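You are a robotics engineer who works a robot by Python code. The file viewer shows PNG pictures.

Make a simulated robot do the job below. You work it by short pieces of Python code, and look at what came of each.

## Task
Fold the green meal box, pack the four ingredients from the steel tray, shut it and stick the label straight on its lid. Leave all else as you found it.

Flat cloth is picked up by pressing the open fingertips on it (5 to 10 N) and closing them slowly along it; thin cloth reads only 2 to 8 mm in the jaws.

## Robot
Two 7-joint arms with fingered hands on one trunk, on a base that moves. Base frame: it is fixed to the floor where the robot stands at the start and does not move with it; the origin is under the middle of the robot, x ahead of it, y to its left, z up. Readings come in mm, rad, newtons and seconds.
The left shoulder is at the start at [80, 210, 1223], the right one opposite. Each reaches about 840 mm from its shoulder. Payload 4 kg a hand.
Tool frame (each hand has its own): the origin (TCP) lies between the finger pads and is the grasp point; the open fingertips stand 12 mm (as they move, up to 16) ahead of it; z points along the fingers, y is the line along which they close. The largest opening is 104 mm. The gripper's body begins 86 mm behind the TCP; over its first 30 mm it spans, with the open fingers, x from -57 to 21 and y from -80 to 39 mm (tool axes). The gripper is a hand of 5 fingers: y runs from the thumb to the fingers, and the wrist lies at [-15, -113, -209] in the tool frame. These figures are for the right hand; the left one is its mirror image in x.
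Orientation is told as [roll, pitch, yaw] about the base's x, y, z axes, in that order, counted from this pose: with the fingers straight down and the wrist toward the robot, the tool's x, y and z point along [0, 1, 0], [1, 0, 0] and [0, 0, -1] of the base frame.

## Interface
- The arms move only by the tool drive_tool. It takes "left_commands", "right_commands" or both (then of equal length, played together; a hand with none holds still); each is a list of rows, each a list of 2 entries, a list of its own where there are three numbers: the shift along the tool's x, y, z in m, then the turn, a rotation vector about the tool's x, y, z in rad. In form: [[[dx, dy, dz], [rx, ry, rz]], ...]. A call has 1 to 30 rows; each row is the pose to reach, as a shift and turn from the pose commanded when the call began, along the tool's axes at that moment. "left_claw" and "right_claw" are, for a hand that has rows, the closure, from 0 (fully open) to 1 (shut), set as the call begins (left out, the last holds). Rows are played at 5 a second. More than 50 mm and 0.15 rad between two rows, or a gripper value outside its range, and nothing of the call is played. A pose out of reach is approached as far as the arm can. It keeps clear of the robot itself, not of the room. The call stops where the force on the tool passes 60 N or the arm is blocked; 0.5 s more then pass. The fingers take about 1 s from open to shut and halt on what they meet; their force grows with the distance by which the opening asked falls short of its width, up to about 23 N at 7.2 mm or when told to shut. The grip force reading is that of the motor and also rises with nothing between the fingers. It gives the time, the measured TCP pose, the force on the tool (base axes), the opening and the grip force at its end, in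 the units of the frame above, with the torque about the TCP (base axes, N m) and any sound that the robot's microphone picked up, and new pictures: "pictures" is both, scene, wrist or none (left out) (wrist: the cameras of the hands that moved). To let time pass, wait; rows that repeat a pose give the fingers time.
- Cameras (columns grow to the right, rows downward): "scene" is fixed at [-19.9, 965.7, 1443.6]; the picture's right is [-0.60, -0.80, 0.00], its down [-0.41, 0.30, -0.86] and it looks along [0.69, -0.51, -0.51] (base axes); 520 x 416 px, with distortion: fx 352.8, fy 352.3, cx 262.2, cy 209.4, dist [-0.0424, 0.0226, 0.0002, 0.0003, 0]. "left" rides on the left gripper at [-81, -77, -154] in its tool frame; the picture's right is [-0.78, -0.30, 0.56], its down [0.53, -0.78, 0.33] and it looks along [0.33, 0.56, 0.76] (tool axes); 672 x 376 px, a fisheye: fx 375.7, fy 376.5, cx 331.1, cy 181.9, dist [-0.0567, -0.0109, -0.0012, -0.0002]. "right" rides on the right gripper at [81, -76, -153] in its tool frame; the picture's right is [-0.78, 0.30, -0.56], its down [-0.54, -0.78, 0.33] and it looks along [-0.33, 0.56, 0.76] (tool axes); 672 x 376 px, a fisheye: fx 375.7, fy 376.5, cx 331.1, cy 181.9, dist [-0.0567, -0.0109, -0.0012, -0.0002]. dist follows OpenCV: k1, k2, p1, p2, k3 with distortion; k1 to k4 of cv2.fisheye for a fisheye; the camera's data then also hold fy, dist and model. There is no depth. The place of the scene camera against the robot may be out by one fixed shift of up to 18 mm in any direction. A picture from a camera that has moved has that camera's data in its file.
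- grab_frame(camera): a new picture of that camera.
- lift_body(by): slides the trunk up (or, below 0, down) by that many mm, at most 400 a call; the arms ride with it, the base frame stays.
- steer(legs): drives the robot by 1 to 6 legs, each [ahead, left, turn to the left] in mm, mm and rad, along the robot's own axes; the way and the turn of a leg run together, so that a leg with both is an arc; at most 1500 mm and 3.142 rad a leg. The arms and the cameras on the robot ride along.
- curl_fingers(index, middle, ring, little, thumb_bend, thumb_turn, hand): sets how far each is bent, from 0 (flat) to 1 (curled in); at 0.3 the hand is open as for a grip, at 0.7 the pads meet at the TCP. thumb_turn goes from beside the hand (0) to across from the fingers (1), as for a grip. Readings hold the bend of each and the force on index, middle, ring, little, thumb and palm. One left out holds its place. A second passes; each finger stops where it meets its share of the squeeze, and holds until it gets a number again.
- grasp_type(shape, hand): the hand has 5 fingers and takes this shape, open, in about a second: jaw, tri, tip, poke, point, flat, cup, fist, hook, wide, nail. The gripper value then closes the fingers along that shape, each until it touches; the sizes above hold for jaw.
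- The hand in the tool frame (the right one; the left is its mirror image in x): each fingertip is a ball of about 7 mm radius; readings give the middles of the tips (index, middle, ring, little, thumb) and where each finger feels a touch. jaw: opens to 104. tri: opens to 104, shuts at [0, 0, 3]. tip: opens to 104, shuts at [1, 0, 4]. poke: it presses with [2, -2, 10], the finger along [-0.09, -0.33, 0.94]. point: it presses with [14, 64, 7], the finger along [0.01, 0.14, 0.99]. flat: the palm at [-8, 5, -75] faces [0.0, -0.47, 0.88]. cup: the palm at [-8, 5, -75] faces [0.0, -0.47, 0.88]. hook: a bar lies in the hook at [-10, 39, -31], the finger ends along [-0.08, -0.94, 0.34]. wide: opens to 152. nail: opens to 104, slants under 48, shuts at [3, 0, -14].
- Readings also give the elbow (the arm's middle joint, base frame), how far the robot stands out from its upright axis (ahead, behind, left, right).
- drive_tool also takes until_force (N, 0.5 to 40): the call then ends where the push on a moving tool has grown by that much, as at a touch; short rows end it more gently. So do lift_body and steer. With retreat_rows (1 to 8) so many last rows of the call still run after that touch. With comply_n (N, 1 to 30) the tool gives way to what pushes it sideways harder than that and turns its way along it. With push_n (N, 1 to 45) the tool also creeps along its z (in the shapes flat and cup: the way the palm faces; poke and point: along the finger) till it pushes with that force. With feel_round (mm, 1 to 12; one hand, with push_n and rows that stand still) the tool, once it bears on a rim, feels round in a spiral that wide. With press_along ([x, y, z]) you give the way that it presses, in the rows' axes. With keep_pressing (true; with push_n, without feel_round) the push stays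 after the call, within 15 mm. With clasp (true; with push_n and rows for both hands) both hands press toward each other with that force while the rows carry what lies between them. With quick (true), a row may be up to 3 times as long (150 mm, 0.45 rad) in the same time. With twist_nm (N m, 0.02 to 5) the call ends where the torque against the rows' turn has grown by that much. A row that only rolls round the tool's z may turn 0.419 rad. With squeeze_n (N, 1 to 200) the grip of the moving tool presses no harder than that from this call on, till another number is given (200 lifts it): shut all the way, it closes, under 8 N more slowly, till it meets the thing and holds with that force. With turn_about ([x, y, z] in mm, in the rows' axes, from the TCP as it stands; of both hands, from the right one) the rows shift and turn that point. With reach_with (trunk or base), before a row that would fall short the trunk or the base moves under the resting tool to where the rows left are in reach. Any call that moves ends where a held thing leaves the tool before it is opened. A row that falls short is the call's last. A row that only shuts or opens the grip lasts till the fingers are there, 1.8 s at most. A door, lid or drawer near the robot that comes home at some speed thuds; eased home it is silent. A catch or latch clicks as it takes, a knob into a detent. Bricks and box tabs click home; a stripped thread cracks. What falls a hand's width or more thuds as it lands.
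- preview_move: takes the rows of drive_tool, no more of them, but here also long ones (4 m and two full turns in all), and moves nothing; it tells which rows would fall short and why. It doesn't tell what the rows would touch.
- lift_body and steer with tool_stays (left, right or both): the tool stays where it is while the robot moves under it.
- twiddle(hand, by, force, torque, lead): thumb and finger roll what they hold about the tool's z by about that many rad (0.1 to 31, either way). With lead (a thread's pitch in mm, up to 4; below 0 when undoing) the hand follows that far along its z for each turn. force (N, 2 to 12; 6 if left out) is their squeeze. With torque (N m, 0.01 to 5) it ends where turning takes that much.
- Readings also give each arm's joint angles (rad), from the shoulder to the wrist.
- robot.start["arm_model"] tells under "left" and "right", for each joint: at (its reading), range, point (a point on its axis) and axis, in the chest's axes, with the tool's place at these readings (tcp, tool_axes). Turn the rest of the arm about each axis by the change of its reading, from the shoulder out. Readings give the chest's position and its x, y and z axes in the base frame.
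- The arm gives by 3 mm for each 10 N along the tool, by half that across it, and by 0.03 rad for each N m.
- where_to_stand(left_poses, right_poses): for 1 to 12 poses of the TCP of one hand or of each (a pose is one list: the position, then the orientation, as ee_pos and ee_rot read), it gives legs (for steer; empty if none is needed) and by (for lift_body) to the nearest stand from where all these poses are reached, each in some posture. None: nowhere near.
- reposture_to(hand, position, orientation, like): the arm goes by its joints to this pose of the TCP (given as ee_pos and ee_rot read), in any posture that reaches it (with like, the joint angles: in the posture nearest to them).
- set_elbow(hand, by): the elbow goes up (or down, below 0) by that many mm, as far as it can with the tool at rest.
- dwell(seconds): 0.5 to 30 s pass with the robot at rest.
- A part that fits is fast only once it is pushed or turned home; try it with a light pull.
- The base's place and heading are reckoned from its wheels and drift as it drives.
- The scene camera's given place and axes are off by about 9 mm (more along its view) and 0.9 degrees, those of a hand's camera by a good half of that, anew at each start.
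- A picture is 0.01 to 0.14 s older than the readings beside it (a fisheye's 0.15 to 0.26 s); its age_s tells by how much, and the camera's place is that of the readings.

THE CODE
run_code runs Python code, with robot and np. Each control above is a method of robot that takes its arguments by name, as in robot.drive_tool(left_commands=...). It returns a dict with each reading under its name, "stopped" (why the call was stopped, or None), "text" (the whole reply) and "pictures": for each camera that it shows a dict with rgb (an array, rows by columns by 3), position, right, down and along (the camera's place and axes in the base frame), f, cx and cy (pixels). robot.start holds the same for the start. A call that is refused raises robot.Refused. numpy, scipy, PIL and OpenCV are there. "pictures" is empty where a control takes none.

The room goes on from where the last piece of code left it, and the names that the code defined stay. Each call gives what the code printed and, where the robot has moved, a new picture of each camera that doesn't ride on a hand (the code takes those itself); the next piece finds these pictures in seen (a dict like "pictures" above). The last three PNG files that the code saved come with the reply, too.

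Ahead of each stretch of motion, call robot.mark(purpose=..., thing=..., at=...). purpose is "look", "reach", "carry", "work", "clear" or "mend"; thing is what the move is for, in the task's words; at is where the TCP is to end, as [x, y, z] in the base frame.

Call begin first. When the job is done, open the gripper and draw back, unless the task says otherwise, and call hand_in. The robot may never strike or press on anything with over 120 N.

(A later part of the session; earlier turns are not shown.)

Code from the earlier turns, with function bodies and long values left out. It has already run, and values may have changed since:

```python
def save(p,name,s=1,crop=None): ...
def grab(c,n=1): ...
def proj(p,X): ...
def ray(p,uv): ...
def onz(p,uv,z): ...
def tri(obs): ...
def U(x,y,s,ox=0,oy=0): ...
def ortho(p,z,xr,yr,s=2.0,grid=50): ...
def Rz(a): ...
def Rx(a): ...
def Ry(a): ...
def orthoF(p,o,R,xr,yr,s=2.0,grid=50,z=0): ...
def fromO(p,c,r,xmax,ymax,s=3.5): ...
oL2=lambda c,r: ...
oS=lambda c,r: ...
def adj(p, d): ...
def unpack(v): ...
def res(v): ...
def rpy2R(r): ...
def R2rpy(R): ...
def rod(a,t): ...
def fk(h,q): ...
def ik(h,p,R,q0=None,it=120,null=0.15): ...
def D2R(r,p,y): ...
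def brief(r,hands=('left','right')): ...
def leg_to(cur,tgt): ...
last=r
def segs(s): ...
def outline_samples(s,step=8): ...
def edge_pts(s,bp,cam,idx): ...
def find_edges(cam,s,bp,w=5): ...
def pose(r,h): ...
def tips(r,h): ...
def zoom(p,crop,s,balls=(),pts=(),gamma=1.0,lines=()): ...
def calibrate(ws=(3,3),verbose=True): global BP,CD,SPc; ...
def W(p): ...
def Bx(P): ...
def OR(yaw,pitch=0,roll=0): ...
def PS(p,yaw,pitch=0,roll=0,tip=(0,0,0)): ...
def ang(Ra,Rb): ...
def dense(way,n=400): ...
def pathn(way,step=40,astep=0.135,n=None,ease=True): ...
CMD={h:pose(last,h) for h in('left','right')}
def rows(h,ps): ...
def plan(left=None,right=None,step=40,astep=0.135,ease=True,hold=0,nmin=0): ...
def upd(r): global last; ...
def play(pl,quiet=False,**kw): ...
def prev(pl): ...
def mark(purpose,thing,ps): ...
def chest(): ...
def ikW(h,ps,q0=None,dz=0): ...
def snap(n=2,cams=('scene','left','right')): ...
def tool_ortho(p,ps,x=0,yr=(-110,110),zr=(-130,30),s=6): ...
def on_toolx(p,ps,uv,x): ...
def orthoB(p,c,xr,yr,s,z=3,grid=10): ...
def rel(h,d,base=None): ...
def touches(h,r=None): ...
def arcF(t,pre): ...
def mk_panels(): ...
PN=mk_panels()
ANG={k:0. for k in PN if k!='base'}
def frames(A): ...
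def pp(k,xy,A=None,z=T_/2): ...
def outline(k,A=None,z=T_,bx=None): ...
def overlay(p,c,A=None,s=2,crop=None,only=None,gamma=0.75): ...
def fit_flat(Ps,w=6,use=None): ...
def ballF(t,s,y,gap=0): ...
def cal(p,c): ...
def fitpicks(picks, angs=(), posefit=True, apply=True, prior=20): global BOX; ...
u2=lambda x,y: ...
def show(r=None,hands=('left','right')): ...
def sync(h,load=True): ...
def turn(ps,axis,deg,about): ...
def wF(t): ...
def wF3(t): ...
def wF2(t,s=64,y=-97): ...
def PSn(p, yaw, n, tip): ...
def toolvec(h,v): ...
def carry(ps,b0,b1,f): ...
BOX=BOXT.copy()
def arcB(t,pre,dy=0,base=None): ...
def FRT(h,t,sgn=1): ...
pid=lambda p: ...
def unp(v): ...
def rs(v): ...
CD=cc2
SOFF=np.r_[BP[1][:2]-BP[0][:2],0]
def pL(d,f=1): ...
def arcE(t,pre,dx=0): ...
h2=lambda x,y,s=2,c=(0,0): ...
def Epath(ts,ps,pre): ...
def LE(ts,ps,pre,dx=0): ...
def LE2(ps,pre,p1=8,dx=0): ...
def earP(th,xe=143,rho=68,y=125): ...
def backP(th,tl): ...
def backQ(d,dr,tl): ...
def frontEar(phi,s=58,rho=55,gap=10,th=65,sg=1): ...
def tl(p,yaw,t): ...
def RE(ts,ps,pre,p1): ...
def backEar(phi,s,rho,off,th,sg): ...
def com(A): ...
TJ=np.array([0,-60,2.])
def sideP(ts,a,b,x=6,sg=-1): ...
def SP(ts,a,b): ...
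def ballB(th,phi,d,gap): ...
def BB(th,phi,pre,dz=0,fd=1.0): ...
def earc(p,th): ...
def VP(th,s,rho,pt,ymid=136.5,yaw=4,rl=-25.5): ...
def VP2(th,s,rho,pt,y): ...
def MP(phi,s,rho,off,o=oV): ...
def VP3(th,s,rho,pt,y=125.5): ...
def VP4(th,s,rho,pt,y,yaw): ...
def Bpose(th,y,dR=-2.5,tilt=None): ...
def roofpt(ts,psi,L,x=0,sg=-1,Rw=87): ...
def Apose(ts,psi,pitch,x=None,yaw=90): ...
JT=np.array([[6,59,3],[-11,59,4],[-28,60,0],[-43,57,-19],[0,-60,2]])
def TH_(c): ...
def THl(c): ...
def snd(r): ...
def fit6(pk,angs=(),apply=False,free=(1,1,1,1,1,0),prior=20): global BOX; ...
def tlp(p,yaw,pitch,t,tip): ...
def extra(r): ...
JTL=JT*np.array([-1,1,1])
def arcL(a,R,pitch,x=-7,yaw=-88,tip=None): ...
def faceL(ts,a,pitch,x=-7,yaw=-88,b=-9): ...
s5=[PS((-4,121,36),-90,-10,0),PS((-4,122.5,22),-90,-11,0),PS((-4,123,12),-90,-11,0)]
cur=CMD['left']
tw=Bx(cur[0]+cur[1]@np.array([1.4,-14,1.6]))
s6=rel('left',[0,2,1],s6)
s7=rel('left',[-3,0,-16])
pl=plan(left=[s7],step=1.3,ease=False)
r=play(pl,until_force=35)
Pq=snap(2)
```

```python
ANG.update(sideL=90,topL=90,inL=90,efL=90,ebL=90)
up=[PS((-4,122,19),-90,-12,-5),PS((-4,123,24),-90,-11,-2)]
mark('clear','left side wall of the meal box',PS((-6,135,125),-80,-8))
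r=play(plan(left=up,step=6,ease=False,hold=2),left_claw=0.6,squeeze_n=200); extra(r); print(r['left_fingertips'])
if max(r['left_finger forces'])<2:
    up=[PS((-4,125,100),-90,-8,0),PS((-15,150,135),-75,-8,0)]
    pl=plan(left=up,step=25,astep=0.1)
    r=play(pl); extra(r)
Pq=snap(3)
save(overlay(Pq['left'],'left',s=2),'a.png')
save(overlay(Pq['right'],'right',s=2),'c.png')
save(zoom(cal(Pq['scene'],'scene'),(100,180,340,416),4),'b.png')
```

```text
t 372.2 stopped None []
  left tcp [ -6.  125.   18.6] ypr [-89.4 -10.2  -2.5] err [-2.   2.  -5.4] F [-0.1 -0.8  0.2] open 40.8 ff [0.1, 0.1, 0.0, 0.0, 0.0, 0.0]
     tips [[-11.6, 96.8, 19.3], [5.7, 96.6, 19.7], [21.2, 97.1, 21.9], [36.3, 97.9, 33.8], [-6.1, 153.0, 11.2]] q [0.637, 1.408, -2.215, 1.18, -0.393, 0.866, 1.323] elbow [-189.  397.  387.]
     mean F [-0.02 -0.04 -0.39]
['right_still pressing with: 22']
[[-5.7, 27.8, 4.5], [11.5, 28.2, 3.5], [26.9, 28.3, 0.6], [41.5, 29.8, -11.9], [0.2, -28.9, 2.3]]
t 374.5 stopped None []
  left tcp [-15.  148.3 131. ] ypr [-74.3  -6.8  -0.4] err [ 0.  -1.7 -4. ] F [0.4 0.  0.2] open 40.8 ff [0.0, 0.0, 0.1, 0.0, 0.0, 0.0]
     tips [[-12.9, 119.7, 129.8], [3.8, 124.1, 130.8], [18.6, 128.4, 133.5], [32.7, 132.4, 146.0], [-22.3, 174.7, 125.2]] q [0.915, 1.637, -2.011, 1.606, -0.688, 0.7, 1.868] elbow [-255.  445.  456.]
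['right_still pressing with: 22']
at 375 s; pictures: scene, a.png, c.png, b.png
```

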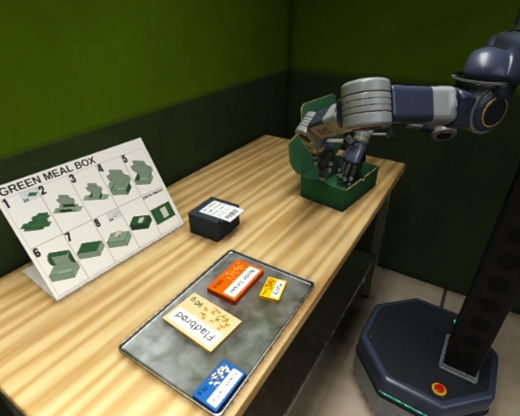

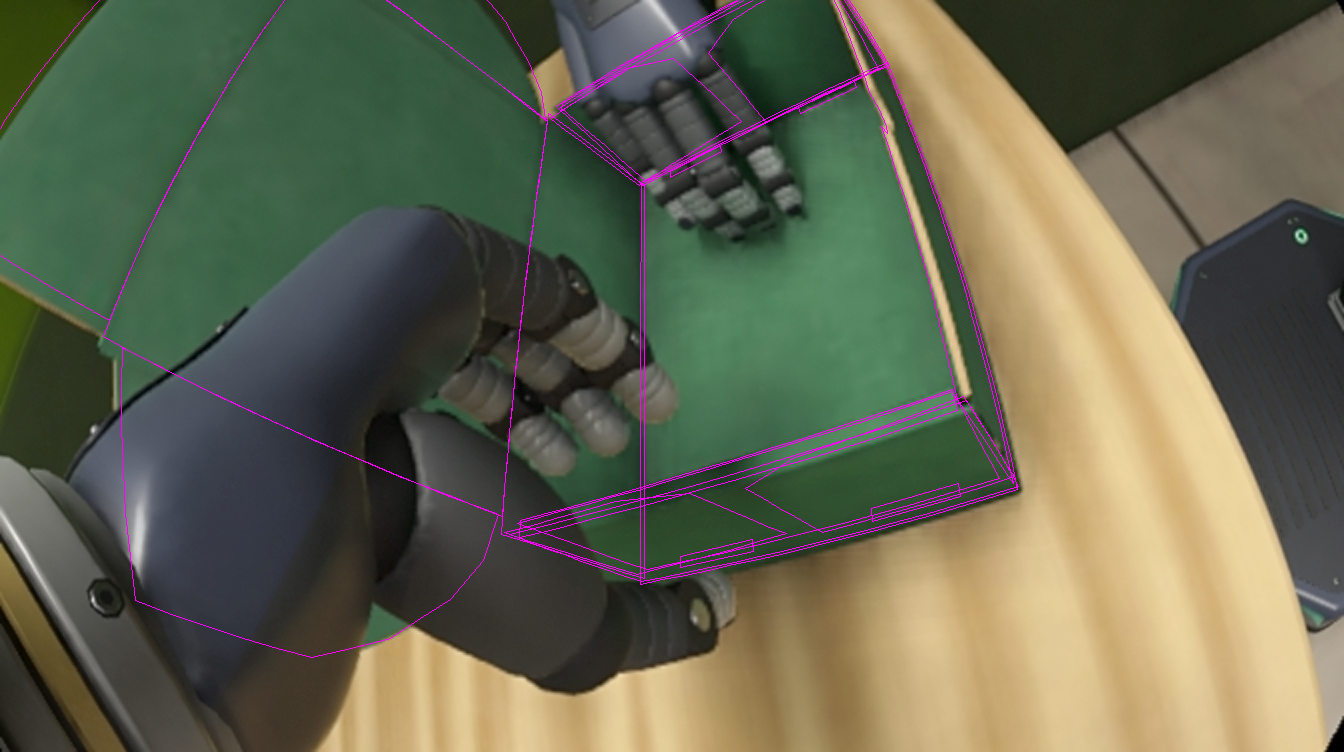

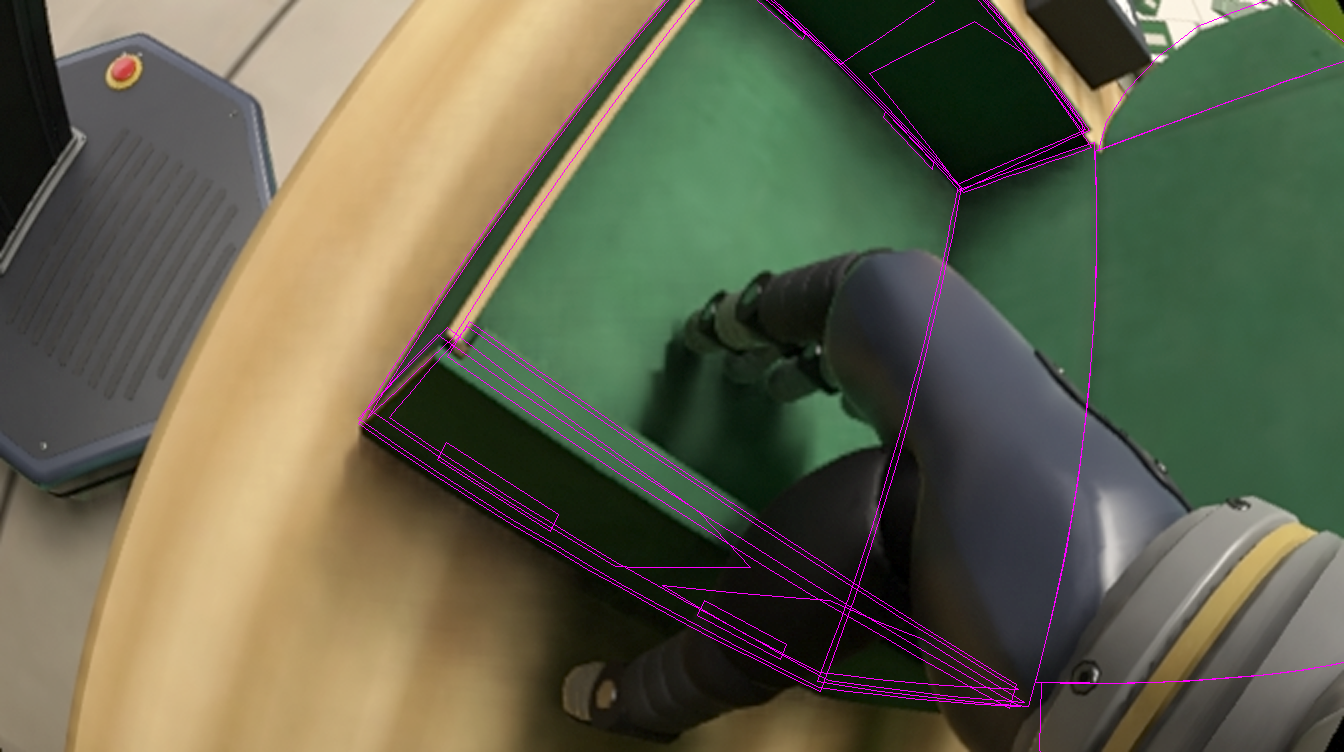

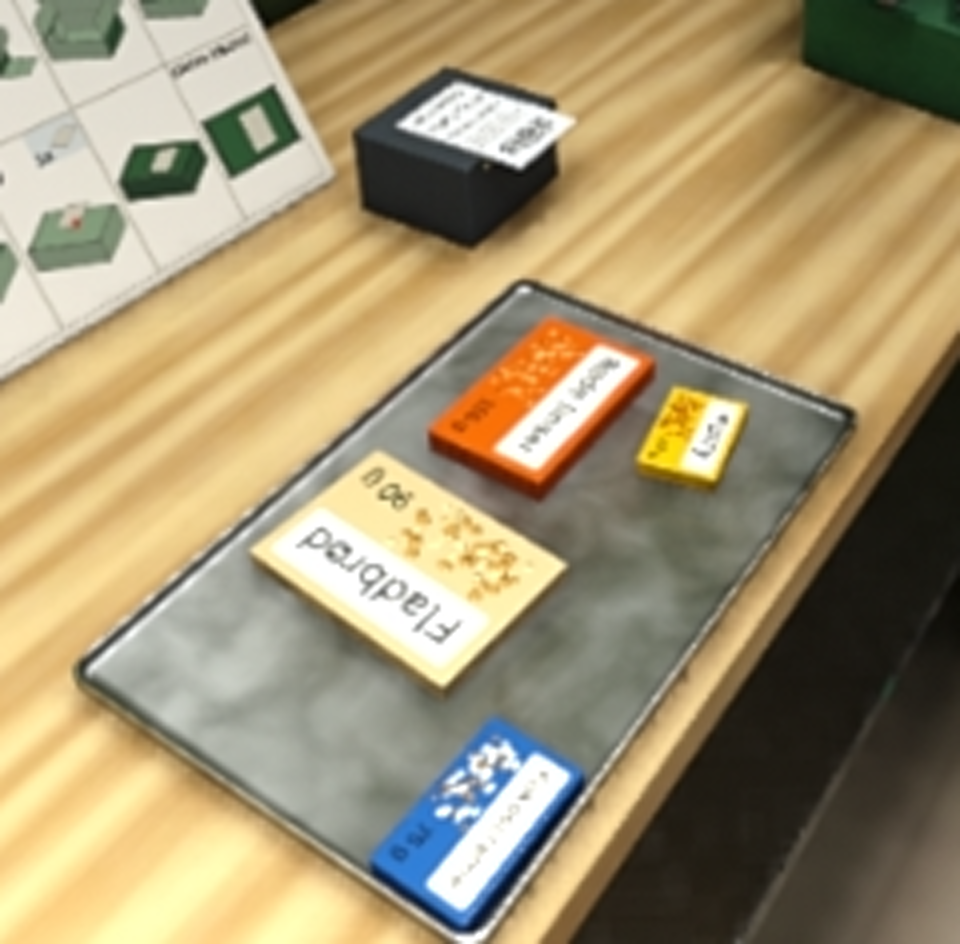

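```python
print(BOX); print(JT,JTL,TJ)
print(show(last,('left','right')))
```

```text
[726.98   8.42 800.2    0.21]
[[  6  59   3]
 [-11  59   4]
 [-28  60   0]
 [-43  57 -19]
 [  0 -60   2]] [[ -6  59   3]
 [ 11  59   4]
 [ 28  60   0]
 [ 43  57 -19]
 [  0 -60   2]] [  0. -60.   2.]
t 374.5 stopped None []
  left tcp [-15.  148.3 131. ] ypr [-74.3  -6.8  -0.4] err [ 0.  -1.7 -4. ] F [0.4 0.  0.2] open 40.8 ff [0.0, 0.0, 0.1, 0.0, 0.0, 0.0]
     tips [[-12.9, 119.7, 129.8], [3.8, 124.1, 130.8], [18.6, 128.4, 133.5], [32.7, 132.4, 146.0], [-22.3, 174.7, 125.2]] q [0.915, 1.637, -2.011, 1.606, -0.688, 0.7, 1.868] elbow [-255.  445.  456.]
  right tcp [  -7.9 -104.7   20.7] ypr [91.5  7.  -0.6] err [ 1.8  2.5 -9.5] F [-0.  -3.1 23. ] open 90.5 ff [0.0, 22.8, 0.0, 0.0, 1.5, 0.0]
     tips [[-15.2, -47.6, 11.3], [1.4, -46.3, 10.2], [17.7, -45.1, 12.3], [33.1, -45.7, 32.3], [-7.5, -159.3, 25.9]] q [0.867, 0.752, -1.422, 1.541, 1.157, -1.325, -0.951] elbow [-213. -390.  204.]
   touches right [(1, [-1.6, -44.5, 2.7], 'off', [-3.0, 1.8, -7.4]), (4, [-14.1, -129.0, 84.0], 'off', [-6.7, 30.3, 58.2])]
None
at 375 s; pictures: none, as the robot has not moved
```

```python
print(CD,SOFF,ANG)
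Pq=snap(3,('scene','left','right'))
save(zoom(cal(Pq['scene'],'scene'),(0,0,520,416),2),'a.png')
save(zoom(cal(Pq['scene'],'scene'),(100,180,340,416),4),'b.png')
save(Pq['left']['rgb'],'c.png',2)
```

```text
{'left': array([ 1.46,  2.67,  3.68, -0.  , -0.  ,  0.01]), 'right': array([ -0.95,  -2.62, -14.49,  -0.  ,  -0.  ,  -0.01]), 'scene': array([ 8.89, 12.82,  0.3 , -0.01,  0.01,  0.01])} [-3.72 -1.61  0.  ] {'front': 90.39912109859473, 'back': 84.30281177138392, 'lid': 2.2178853707464614, 'tuck': 0.0, 'efL': 90, 'ebL': 90, 'sideL': 90, 'topL': 90, 'inL': 90, 'dustL': 0.0, 'efR': 90, 'ebR': 90, 'sideR': 90, 'topR': 90, 'inR': 90, 'dustR': 0.0}
at 377 s; pictures: a.png, b.png, c.png
```

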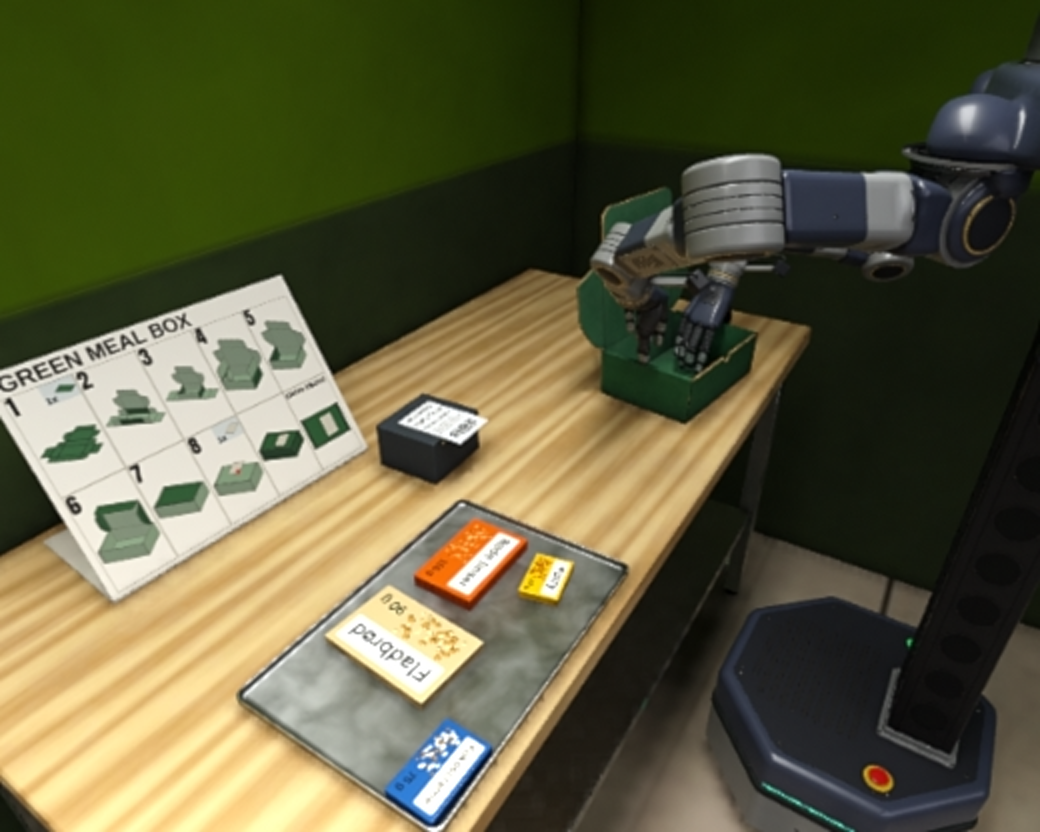

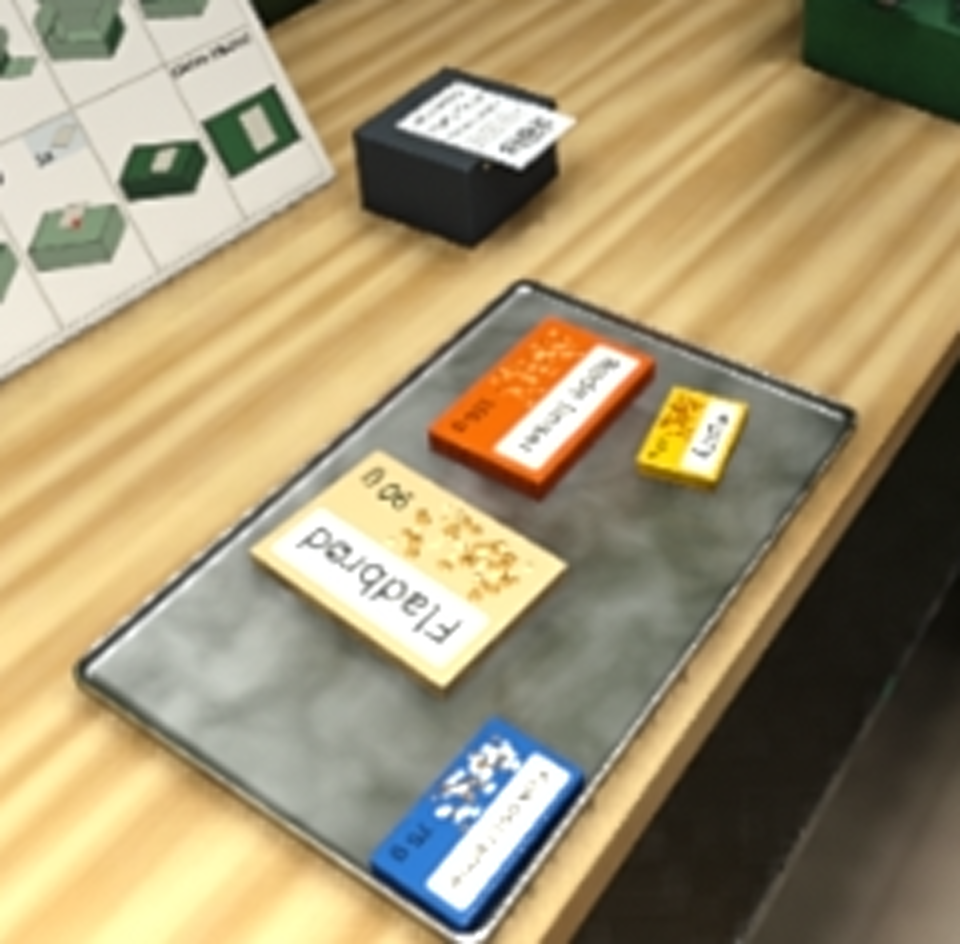

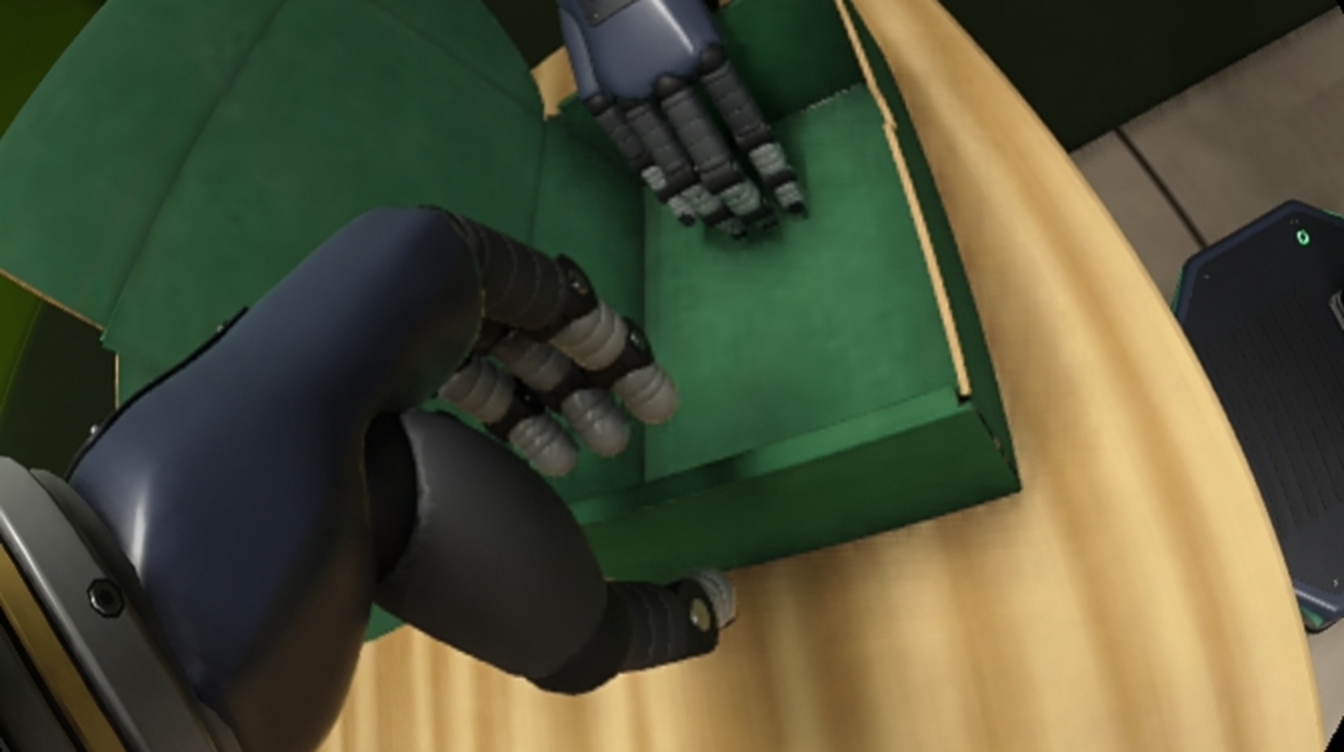

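```python
S=grab('scene',12); Sc=cal(S,'scene')
save(zoom(Sc,(200,250,300,320),12),'a.png')
save(zoom(Sc,(155,285,255,416),8),'b.png')
save(zoom(Sc,(0,130,190,310),6),'c.png')
C4=lambda x,y: h2(x,y,4,(100,180))
packs={'orange':[(550,317),(655,357),(540,487),(428,432)],'yellow':[(672,388),(748,402),(716,480),(636,464)],'flat':[(378,450),(568,565),(443,685),(249,549)],'blue':[(495,718),(585,772),(465,922),(372,862)],'tray':[(525,280),(860,413),(470,945),(74,678)]}
for k,v in packs.items():
    for z in (810,820):
        P=np.array([Bx(onz(Sc,C4(*u),z)) for u in v]); print(k,z,P[:,:2].round(0).tolist(),np.linalg.norm(P-np.roll(P,-1,0),axis=1).round(1))
```

```text
orange 810 [[4.0, 551.0], [-79.0, 536.0], [-103.0, 671.0], [-17.0, 683.0]] [ 84.3 136.6  87.1 133.1]
orange 820 [[-5.0, 560.0], [-87.0, 545.0], [-110.0, 678.0], [-25.0, 689.0]] [ 82.9 134.4  85.7 131. ]
yellow 810 [[-107.0, 553.0], [-153.0, 531.0], [-180.0, 598.0], [-134.0, 619.0]] [50.4 72.1 50.  72. ]
yellow 820 [[-115.0, 561.0], [-160.0, 540.0], [-186.0, 606.0], [-141.0, 627.0]] [49.6 71.  49.2 70.9]
flat 810 [[-5.0, 713.0], [-157.0, 703.0], [-162.0, 803.0], [-10.0, 813.0]] [152.   99.7 152.2 100.1]
flat 820 [[-14.0, 719.0], [-163.0, 710.0], [-168.0, 808.0], [-19.0, 818.0]] [149.6  98.1 149.8  98.5]
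blue 810 [[-197.0, 799.0], [-251.0, 792.0], [-261.0, 881.0], [-208.0, 889.0]] [55.4 89.1 53.5 90.8]
blue 820 [[-202.0, 804.0], [-256.0, 797.0], [-266.0, 884.0], [-214.0, 893.0]] [54.5 87.7 52.6 89.3]
tray 810 [[47.0, 532.0], [-214.0, 494.0], [-270.0, 886.0], [-13.0, 926.0]] [263.4 396.6 260.  397.8]
tray 820 [[37.0, 541.0], [-219.0, 503.0], [-275.0, 890.0], [-22.0, 928.0]] [259.2 390.2 255.8 391.4]
at 379 s; pictures: a.png, b.png, c.png
```

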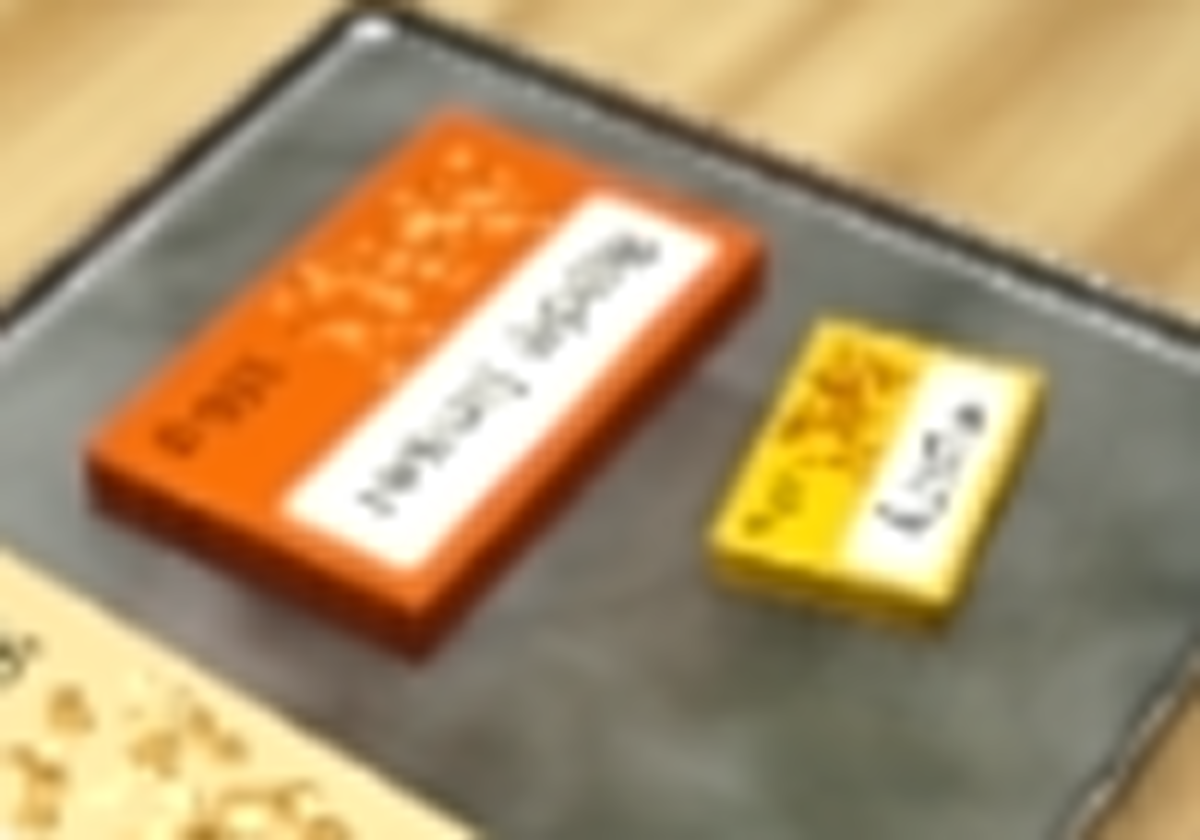

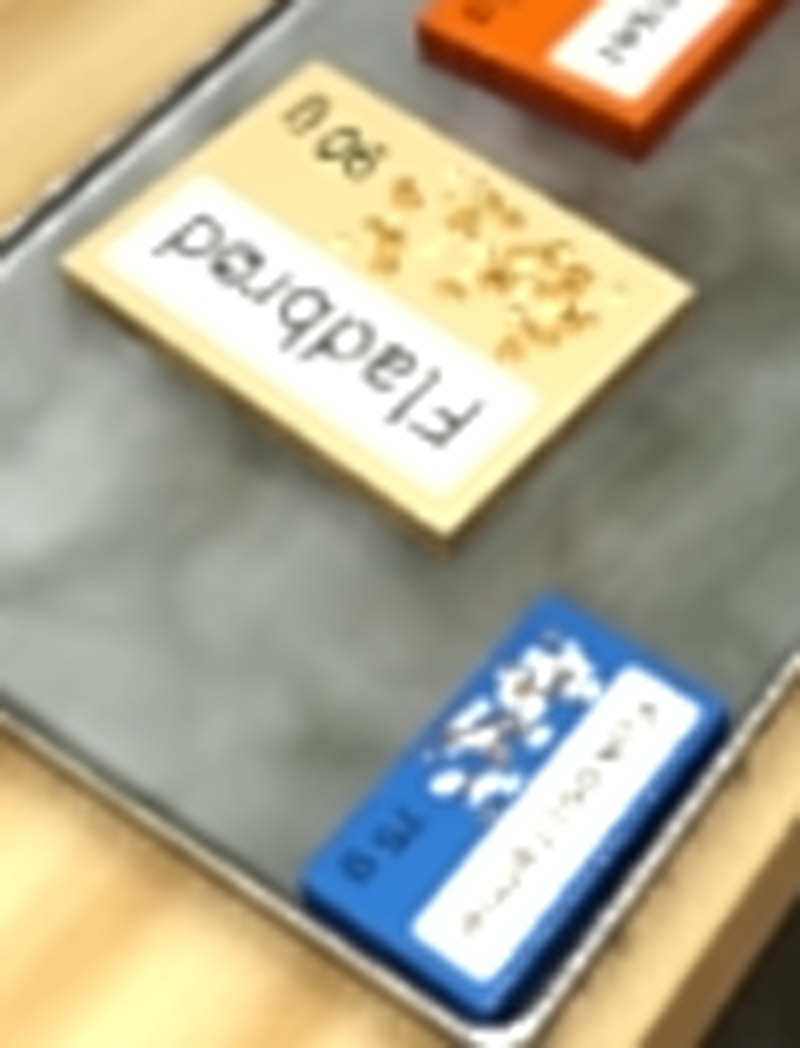

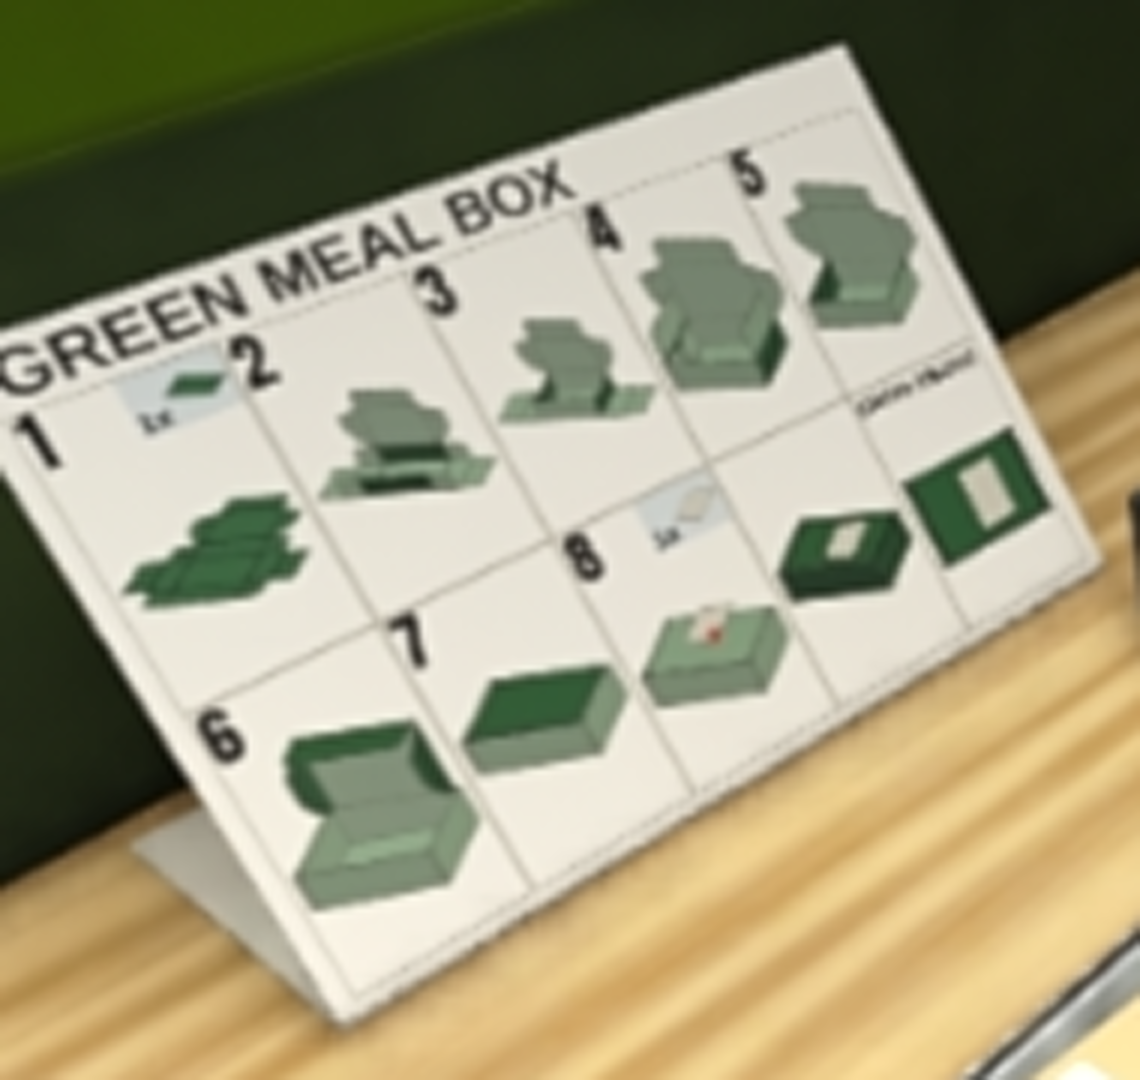

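```python
def height(p,top,bot,zb):
    B=onz(p,bot,zb); hs=np.linspace(0,90,901); e=np.linalg.norm(proj(p,B+np.outer(hs,[0,0,1]))-top,axis=1); return hs[e.argmin()].round(1),e.min().round(2),Bx(B).round(0)
A12=lambda x,y:h2(x,y,12,(200,250)); B8=lambda x,y:h2(x,y,8,(155,285))
print('orange',height(Sc,A12(418,608),A12(420,660),802),height(Sc,A12(86,452),A12(92,512),802))
print('yellow',height(Sc,A12(708,545),A12(712,582),802),height(Sc,A12(945,600),A12(938,632),802))
print('flat',height(Sc,B8(445,533),B8(445,556),802),height(Sc,B8(60,262),B8(66,288),802))
print('blue',height(Sc,B8(487,1002),B8(487,1026),802),height(Sc,B8(728,712),B8(722,745),802))
save(zoom(Sc,(110,325,250,416),8),'a.png')
save(zoom(Sc,(175,185,255,250),14),'b.png')
save(zoom(Sc,(215,240,325,340),10),'c.png')
```

```text
orange (np.float64(14.4), np.float64(0.11), array([-104.,  673.,    2.])) (np.float64(16.9), np.float64(0.09), array([-23., 688.,   2.]))
yellow (np.float64(10.4), np.float64(0.29), array([-135.,  619.,    2.])) (np.float64(9.0), np.float64(0.51), array([-179.,  600.,    2.]))
flat (np.float64(9.1), np.float64(0.38), array([-163.,  805.,    2.])) (np.float64(10.7), np.float64(0.02), array([-14., 815.,   2.]))
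blue (np.float64(9.5), np.float64(0.42), array([-260.,  882.,    2.])) (np.float64(13.1), np.float64(0.96), array([-253.,  798.,    2.]))
at 379 s; pictures: a.png, b.png, c.png
```

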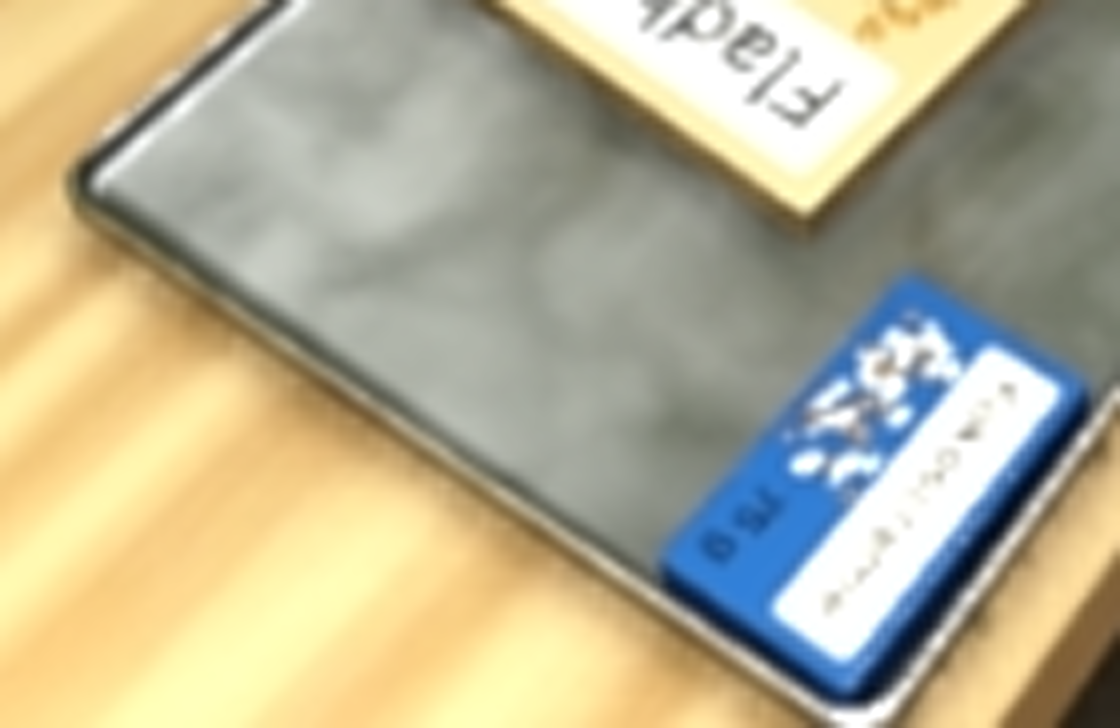

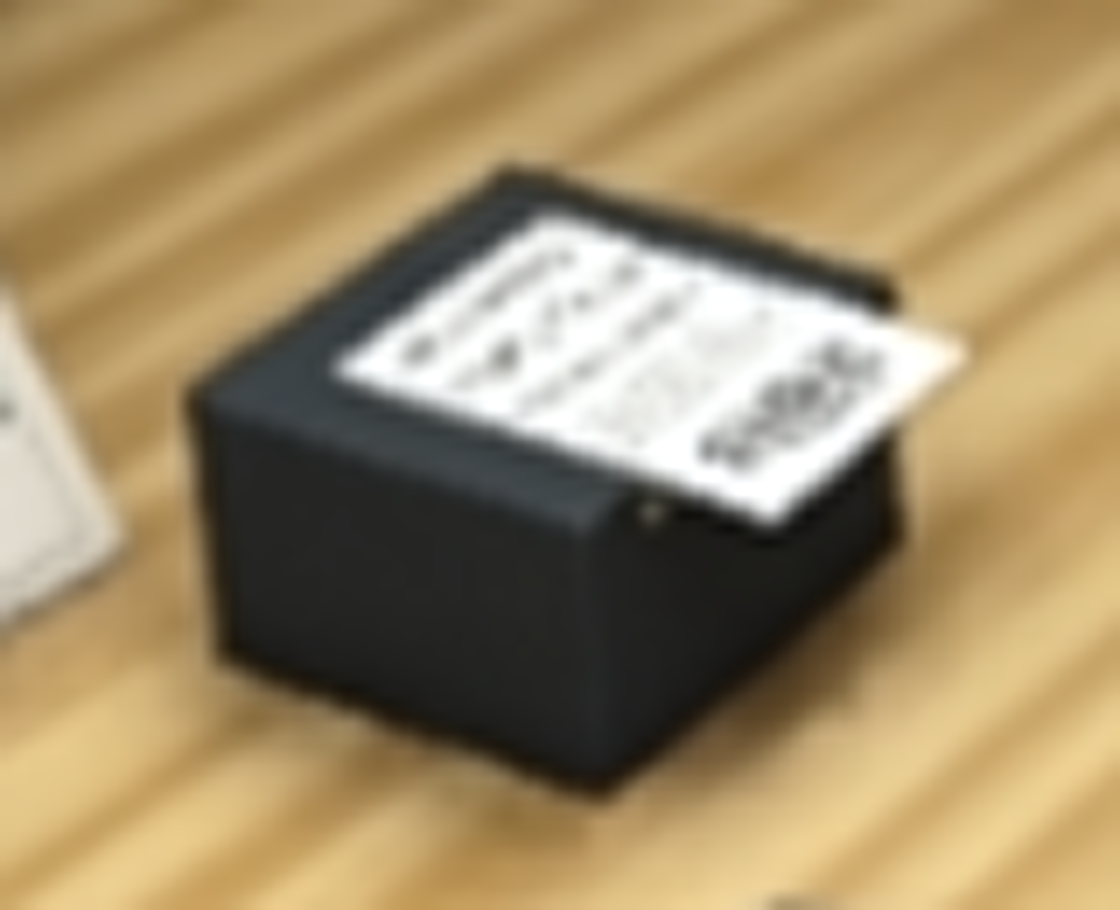

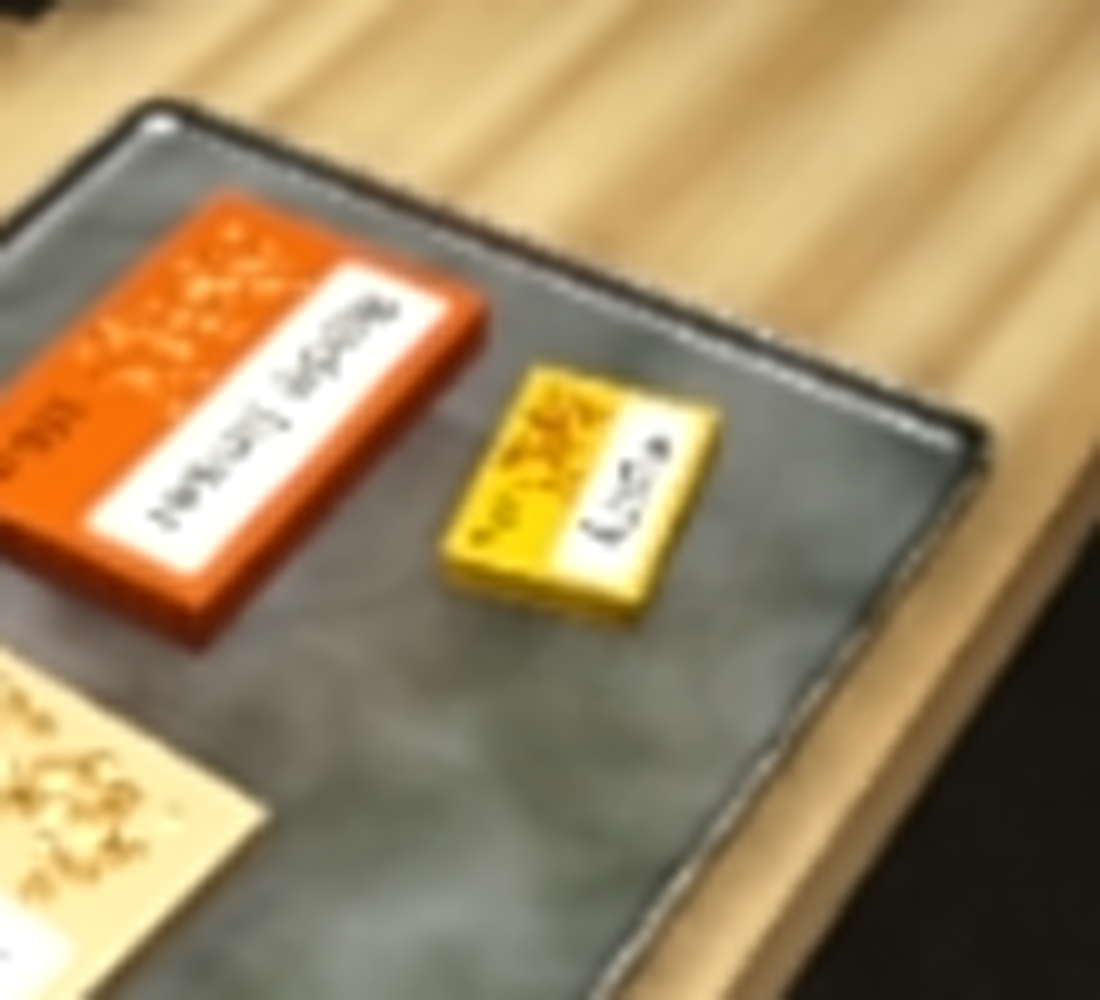

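```python
print([ (j['range']) for j in robot.start['arm_model']['left']['joints']] if 'joints' in robot.start['arm_model']['left'] else robot.start['arm_model']['left'])
print({k:v for k,v in last.items() if k not in('pictures','text') and not k.startswith(('left_','right_'))})
print(PN['dustL'],PN['tuck'],PN['lid'],PN['front'])
ED=Rz(np.radians(19.8))@np.array([0,1.,0])
def ikS(h,ps,d,q0=None,dz=0):
    c,A=chest(); c=c+d*ED+[0,0,dz]; q,ep,er,pts=ik(h,A.T@(ps[0]-c),A.T@ps[1],last[h+'_joint angles'] if q0 is None else q0); return q,ep,er,Bx(pts@A.T+c)
T={'box':PS((0,0,20),0),'boxup':PS((0,0,140),0),'mid':PS((-50,380,150),45),'flat':PS((-86,760,12),94),'orange':PS((-54,615,12),10),'yellow':PS((-147,580,12),25),'blue':PS((-233,843,15),8),'blue90':PS((-233,843,15),98)}
for d in (150,200,250):
    print('d',d); q=None
    for k,ps in T.items():
        q,ep,er,pts=ikS('left',ps,d,q); print('  ',k,np.round(q,2),round(ep,1),round(er,3),pts[3].round(0))
```

```text
{'at': [0.04939, 0.50772, -0.02932, 2.02964, 0.02705, -1.89002, -0.00192], 'range': [[-1.8675, 1.8675], [-1.15192, 2.16421], [-2.56563, 2.56563], [0.03491, 2.56563], [-2.86234, 2.86234], [-2.00713, 2.00713], [-3.00197, 3.00197]], 'point': [[77.1, 209.8, 70.3], [77.2, 209.8, 0.3], [121.1, 212.0, -78.2], [206.0, 216.8, -271.3], [243.9, 216.4, -180.8], [359.5, 216.7, -12.7], [401.8, 216.7, -68.5]], 'axis': [[-0.0023, -0.0002, 1.0], [0.0494, -0.9988, 0.0], [-0.4876, -0.0241, 0.8728], [0.0238, -0.9996, -0.0143], [-0.5665, -0.0017, -0.824], [0.0015, -1.0, 0.001], [-0.6046, -0.0001, 0.7965]], 'slides': [False, False, False, False, False, False, False], 'tcp': [473.7, 201.8, -221.6], 'tool_axes': [[0.0, 1.0, 0.0001], [1.0, 0.0, 0.0035], [0.0035, 0.0001, -1.0]]}
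{'stopped': None, 'time_s': 374.5, 'trunk travel left (down, up)': [-599.0, 241.0], 'robot x, y, heading': [293.0, -120.3, 0.324], 'stands out': [519.0, 270.0, 532.0, 454.0], 'chest position': [292.4, -121.4, 1225.6], 'chest axes': [[0.9499, 0.3126, -0.0002], [-0.3126, 0.9499, -0.0002], [0.0001, 0.0002, 1.0]], "left joints allow a turn about the tool's z of": [4.363, -0.175], "right joints allow a turn about the tool's z of": [2.443, -2.443], 'stopped in row 6 (left hand)': "the force on the tool changed by as much as was asked; the commanded pose now lies on the row's line, as far along as the tool got", 'stopped in row 1 (right hand)': "the force on the tool changed by as much as was asked; the commanded pose now lies on the row's line, as far along as the tool got", 'stopped in row 4 (left hand)': "the force on the tool changed by as much as was asked; the commanded pose now lies on the row's line, as far along as the tool got", 'stopped in row 4 (right hand)': "the force on the tool changed by as much as was asked; the commanded pose now lies on the row's line, as far along as the tool got", 'stopped in row 5 (right hand)': "the force on the tool changed by as much as was asked; the commanded pose now lies on the row's line, as far along as the tool got", 'stopped in row 7 (right hand)': "the force on the tool changed by as much as was asked; the commanded pose now lies on the row's line, as far along as the tool got", 'stopped in row 13 (right hand)': 'the held thing left the tool; the commanded pose is now the measured one', 'heard': 'click, click', 'stopped in row 9 (left hand)': "the force on the tool changed by as much as was asked; the commanded pose now lies on the row's line, as far along as the tool got", 'stopped in row 3 (right hand)': 'the held thing left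 the tool; the commanded pose is now the measured one', 'stopped in row 8 (left hand)': "the force on the tool changed by as much as was asked; the commanded pose now lies on the row's line, as far along as the tool got", 'stopped in row 10 (left hand)': "the force on the tool changed by as much as was asked; the commanded pose now lies on the row's line, as far along as the tool got"}
('lid', (0, 116), (1, 0, 0), [(172, 117.5), (178, 138), (192, 157), (216, 177), (245, 190.2), (307, 190.2), (332, 117.5)]) ('lid', (340, 0), (0, -1, 0), [(340, -111.6), (397, -111.6), (411, -106), (417, -92), (417, 92), (411, 106), (397, 111.6), (340, 111.6)]) ('back', (170, 0), (0, -1, 0), [(170, -117.5), (340, -117.5), (340, 117.5), (170, 117.5)]) ('base', (-87, 0), (0, 1, 0), [(-87, 125), (-169.4, 125), (-169.4, 10.5), (-162, 7.5), (-159, 0), (-162, -7.5), (-169.4, -10.5), (-169.4, -125), (-87, -125)])
d 150
   box [-0.68  0.59 -0.39  1.16 -0.3  -1.33  0.95] 0.0 0.0 [-286.  253.  167.]
   boxup [-0.98  0.73  0.12  1.35 -0.5  -1.56  0.64] 0.0 0.0 [-302.  185.  188.]
   mid [-1.14  0.69  1.24  2.01 -0.9  -1.48  0.16] 0.0 0.0 [-338.  158.  191.]
   flat [ 0.25  0.74  0.81  1.05 -0.9  -1.08  0.69] 0.0 0.0 [-235.  382.  194.]
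   orange [ 0.58  0.37  0.21  1.42  0.35 -1.29 -0.74] 0.0 0.0 [-346.  382.  139.]
   yellow [ 0.5   0.02  0.33  1.81  0.3  -1.26 -0.51] 0.0 0.0 [-425.  316.  125.]
   blue [ 1.17  0.91  0.45  0.64  0.29 -1.42 -1.48] 0.0 0.0 [-347.  541.  227.]
   blue90 [ 0.61  0.68  0.75  1.13 -0.67 -1.04  0.38] 0.0 0.0 [-278.  434.  183.]
d 200
   box [-0.77  0.74 -0.43  0.94 -0.27 -1.29  1.06] 0.0 0.0 [-271.  269.  192.]
   boxup [-0.99  0.84  0.03  1.13 -0.49 -1.52  0.76] 0.0 0.0 [-291.  215.  212.]
   mid [-1.22  0.66  1.13  1.96 -0.97 -1.54  0.35] 0.0 0.0 [-363.  210.  184.]
   flat [ 0.06  0.67  0.9   1.19 -0.93 -1.14  0.73] 0.0 0.0 [-249.  392.  183.]
   orange [ 0.4   0.28  0.27  1.54  0.3  -1.28 -0.63] 0.0 0.0 [-368.  404.  132.]
   yellow [ 0.36 -0.1   0.29  1.91  0.23 -1.2  -0.33] 0.0 0.0 [-466.  351.  129.]
   blue [ 1.1   0.71  0.39  0.97  0.38 -1.51 -1.39] 0.0 0.0 [-355.  544.  186.]
   blue90 [ 0.46  0.54  0.77  1.32 -0.63 -1.12  0.43] 0.0 0.0 [-298.  442.  161.]
d 250
   box [-0.86  0.92 -0.5   0.64 -0.2  -1.21  1.17] 0.0 0.0 [-259.  278.  231.]
   boxup [-0.96  0.99 -0.15  0.87 -0.39 -1.47  0.92] 0.0 0.0 [-271.  249.  245.]
   mid [-1.27  0.66  1.02  1.88 -1.03 -1.6   0.51] 0.1 0.0 [-378.  259.  182.]
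   flat [-0.14  0.62  0.99  1.3  -0.96 -1.19  0.8 ] 0.0 0.0 [-267.  405.  176.]
   orange [ 0.16  0.2   0.38  1.63  0.23 -1.25 -0.51] 0.0 0.0 [-391.  431.  128.]
   yellow [ 0.08 -0.2   0.34  1.98  0.12 -1.15 -0.08] 0.0 0.0 [-508.  406.  135.]
   blue [ 1.03  0.54  0.37  1.22  0.44 -1.56 -1.3 ] 0.0 0.0 [-368.  549.  159.]
   blue90 [ 0.3   0.41  0.78  1.49 -0.61 -1.21  0.53] 0.0 0.0 [-330.  456.  145.]
at 379 s; pictures: none, as the robot has not moved
```

```python
D=190
sync('right',False); sync('left',False)
SH=Rz(-BOX[3])@ED*D
Lw=[PS((-30,215,150),-55),PS((-50,380,150),20),PS(np.array((-86,760,105))-SH,94)]
Rw=[rel('right',(0,-3,60)),rel('right',(-3,-15,112)),PS((-60,-430,150),60)]
pl=plan(left=Lw,right=Rw)
r=prev(pl)
for i in range(0,len(pl['left']),2): print(Bx(pl['left'][i][0]).round(0),Bx(pl['right'][i][0]).round(0))
```

```text
23 rows: left hand would fall short: row 14, 15, 16, 17, 18, 19, 20, 21, 22, 23 (row 14: joint 5, 7 at its end (1 is at the shoulder); short by 20.0 mm and 0.157 rad; another posture of the arm reaches the last pose; with reach_with the robot looks for a place from which the rows are in reach)
[-18. 162. 136.] [  -8. -105.   31.]
[-29. 212. 150.] [  -8. -107.   70.]
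[-36. 251. 150.] [  -9. -112.  109.]
[-40. 285. 150.] [ -13. -130.  136.]
[-44. 316. 150.] [ -20. -167.  142.]
[-47. 347. 150.] [ -26. -206.  146.]
[-50. 382. 150.] [ -32. -245.  147.]
[-53. 419. 147.] [ -38. -284.  149.]
[-55. 458. 139.] [ -44. -323.  149.]
[-57. 498. 128.] [ -50. -362.  150.]
[-59. 540. 115.] [ -56. -401.  150.]
[-60. 572. 105.] [ -60. -430.  150.]
at 381 s; pictures: scene
```

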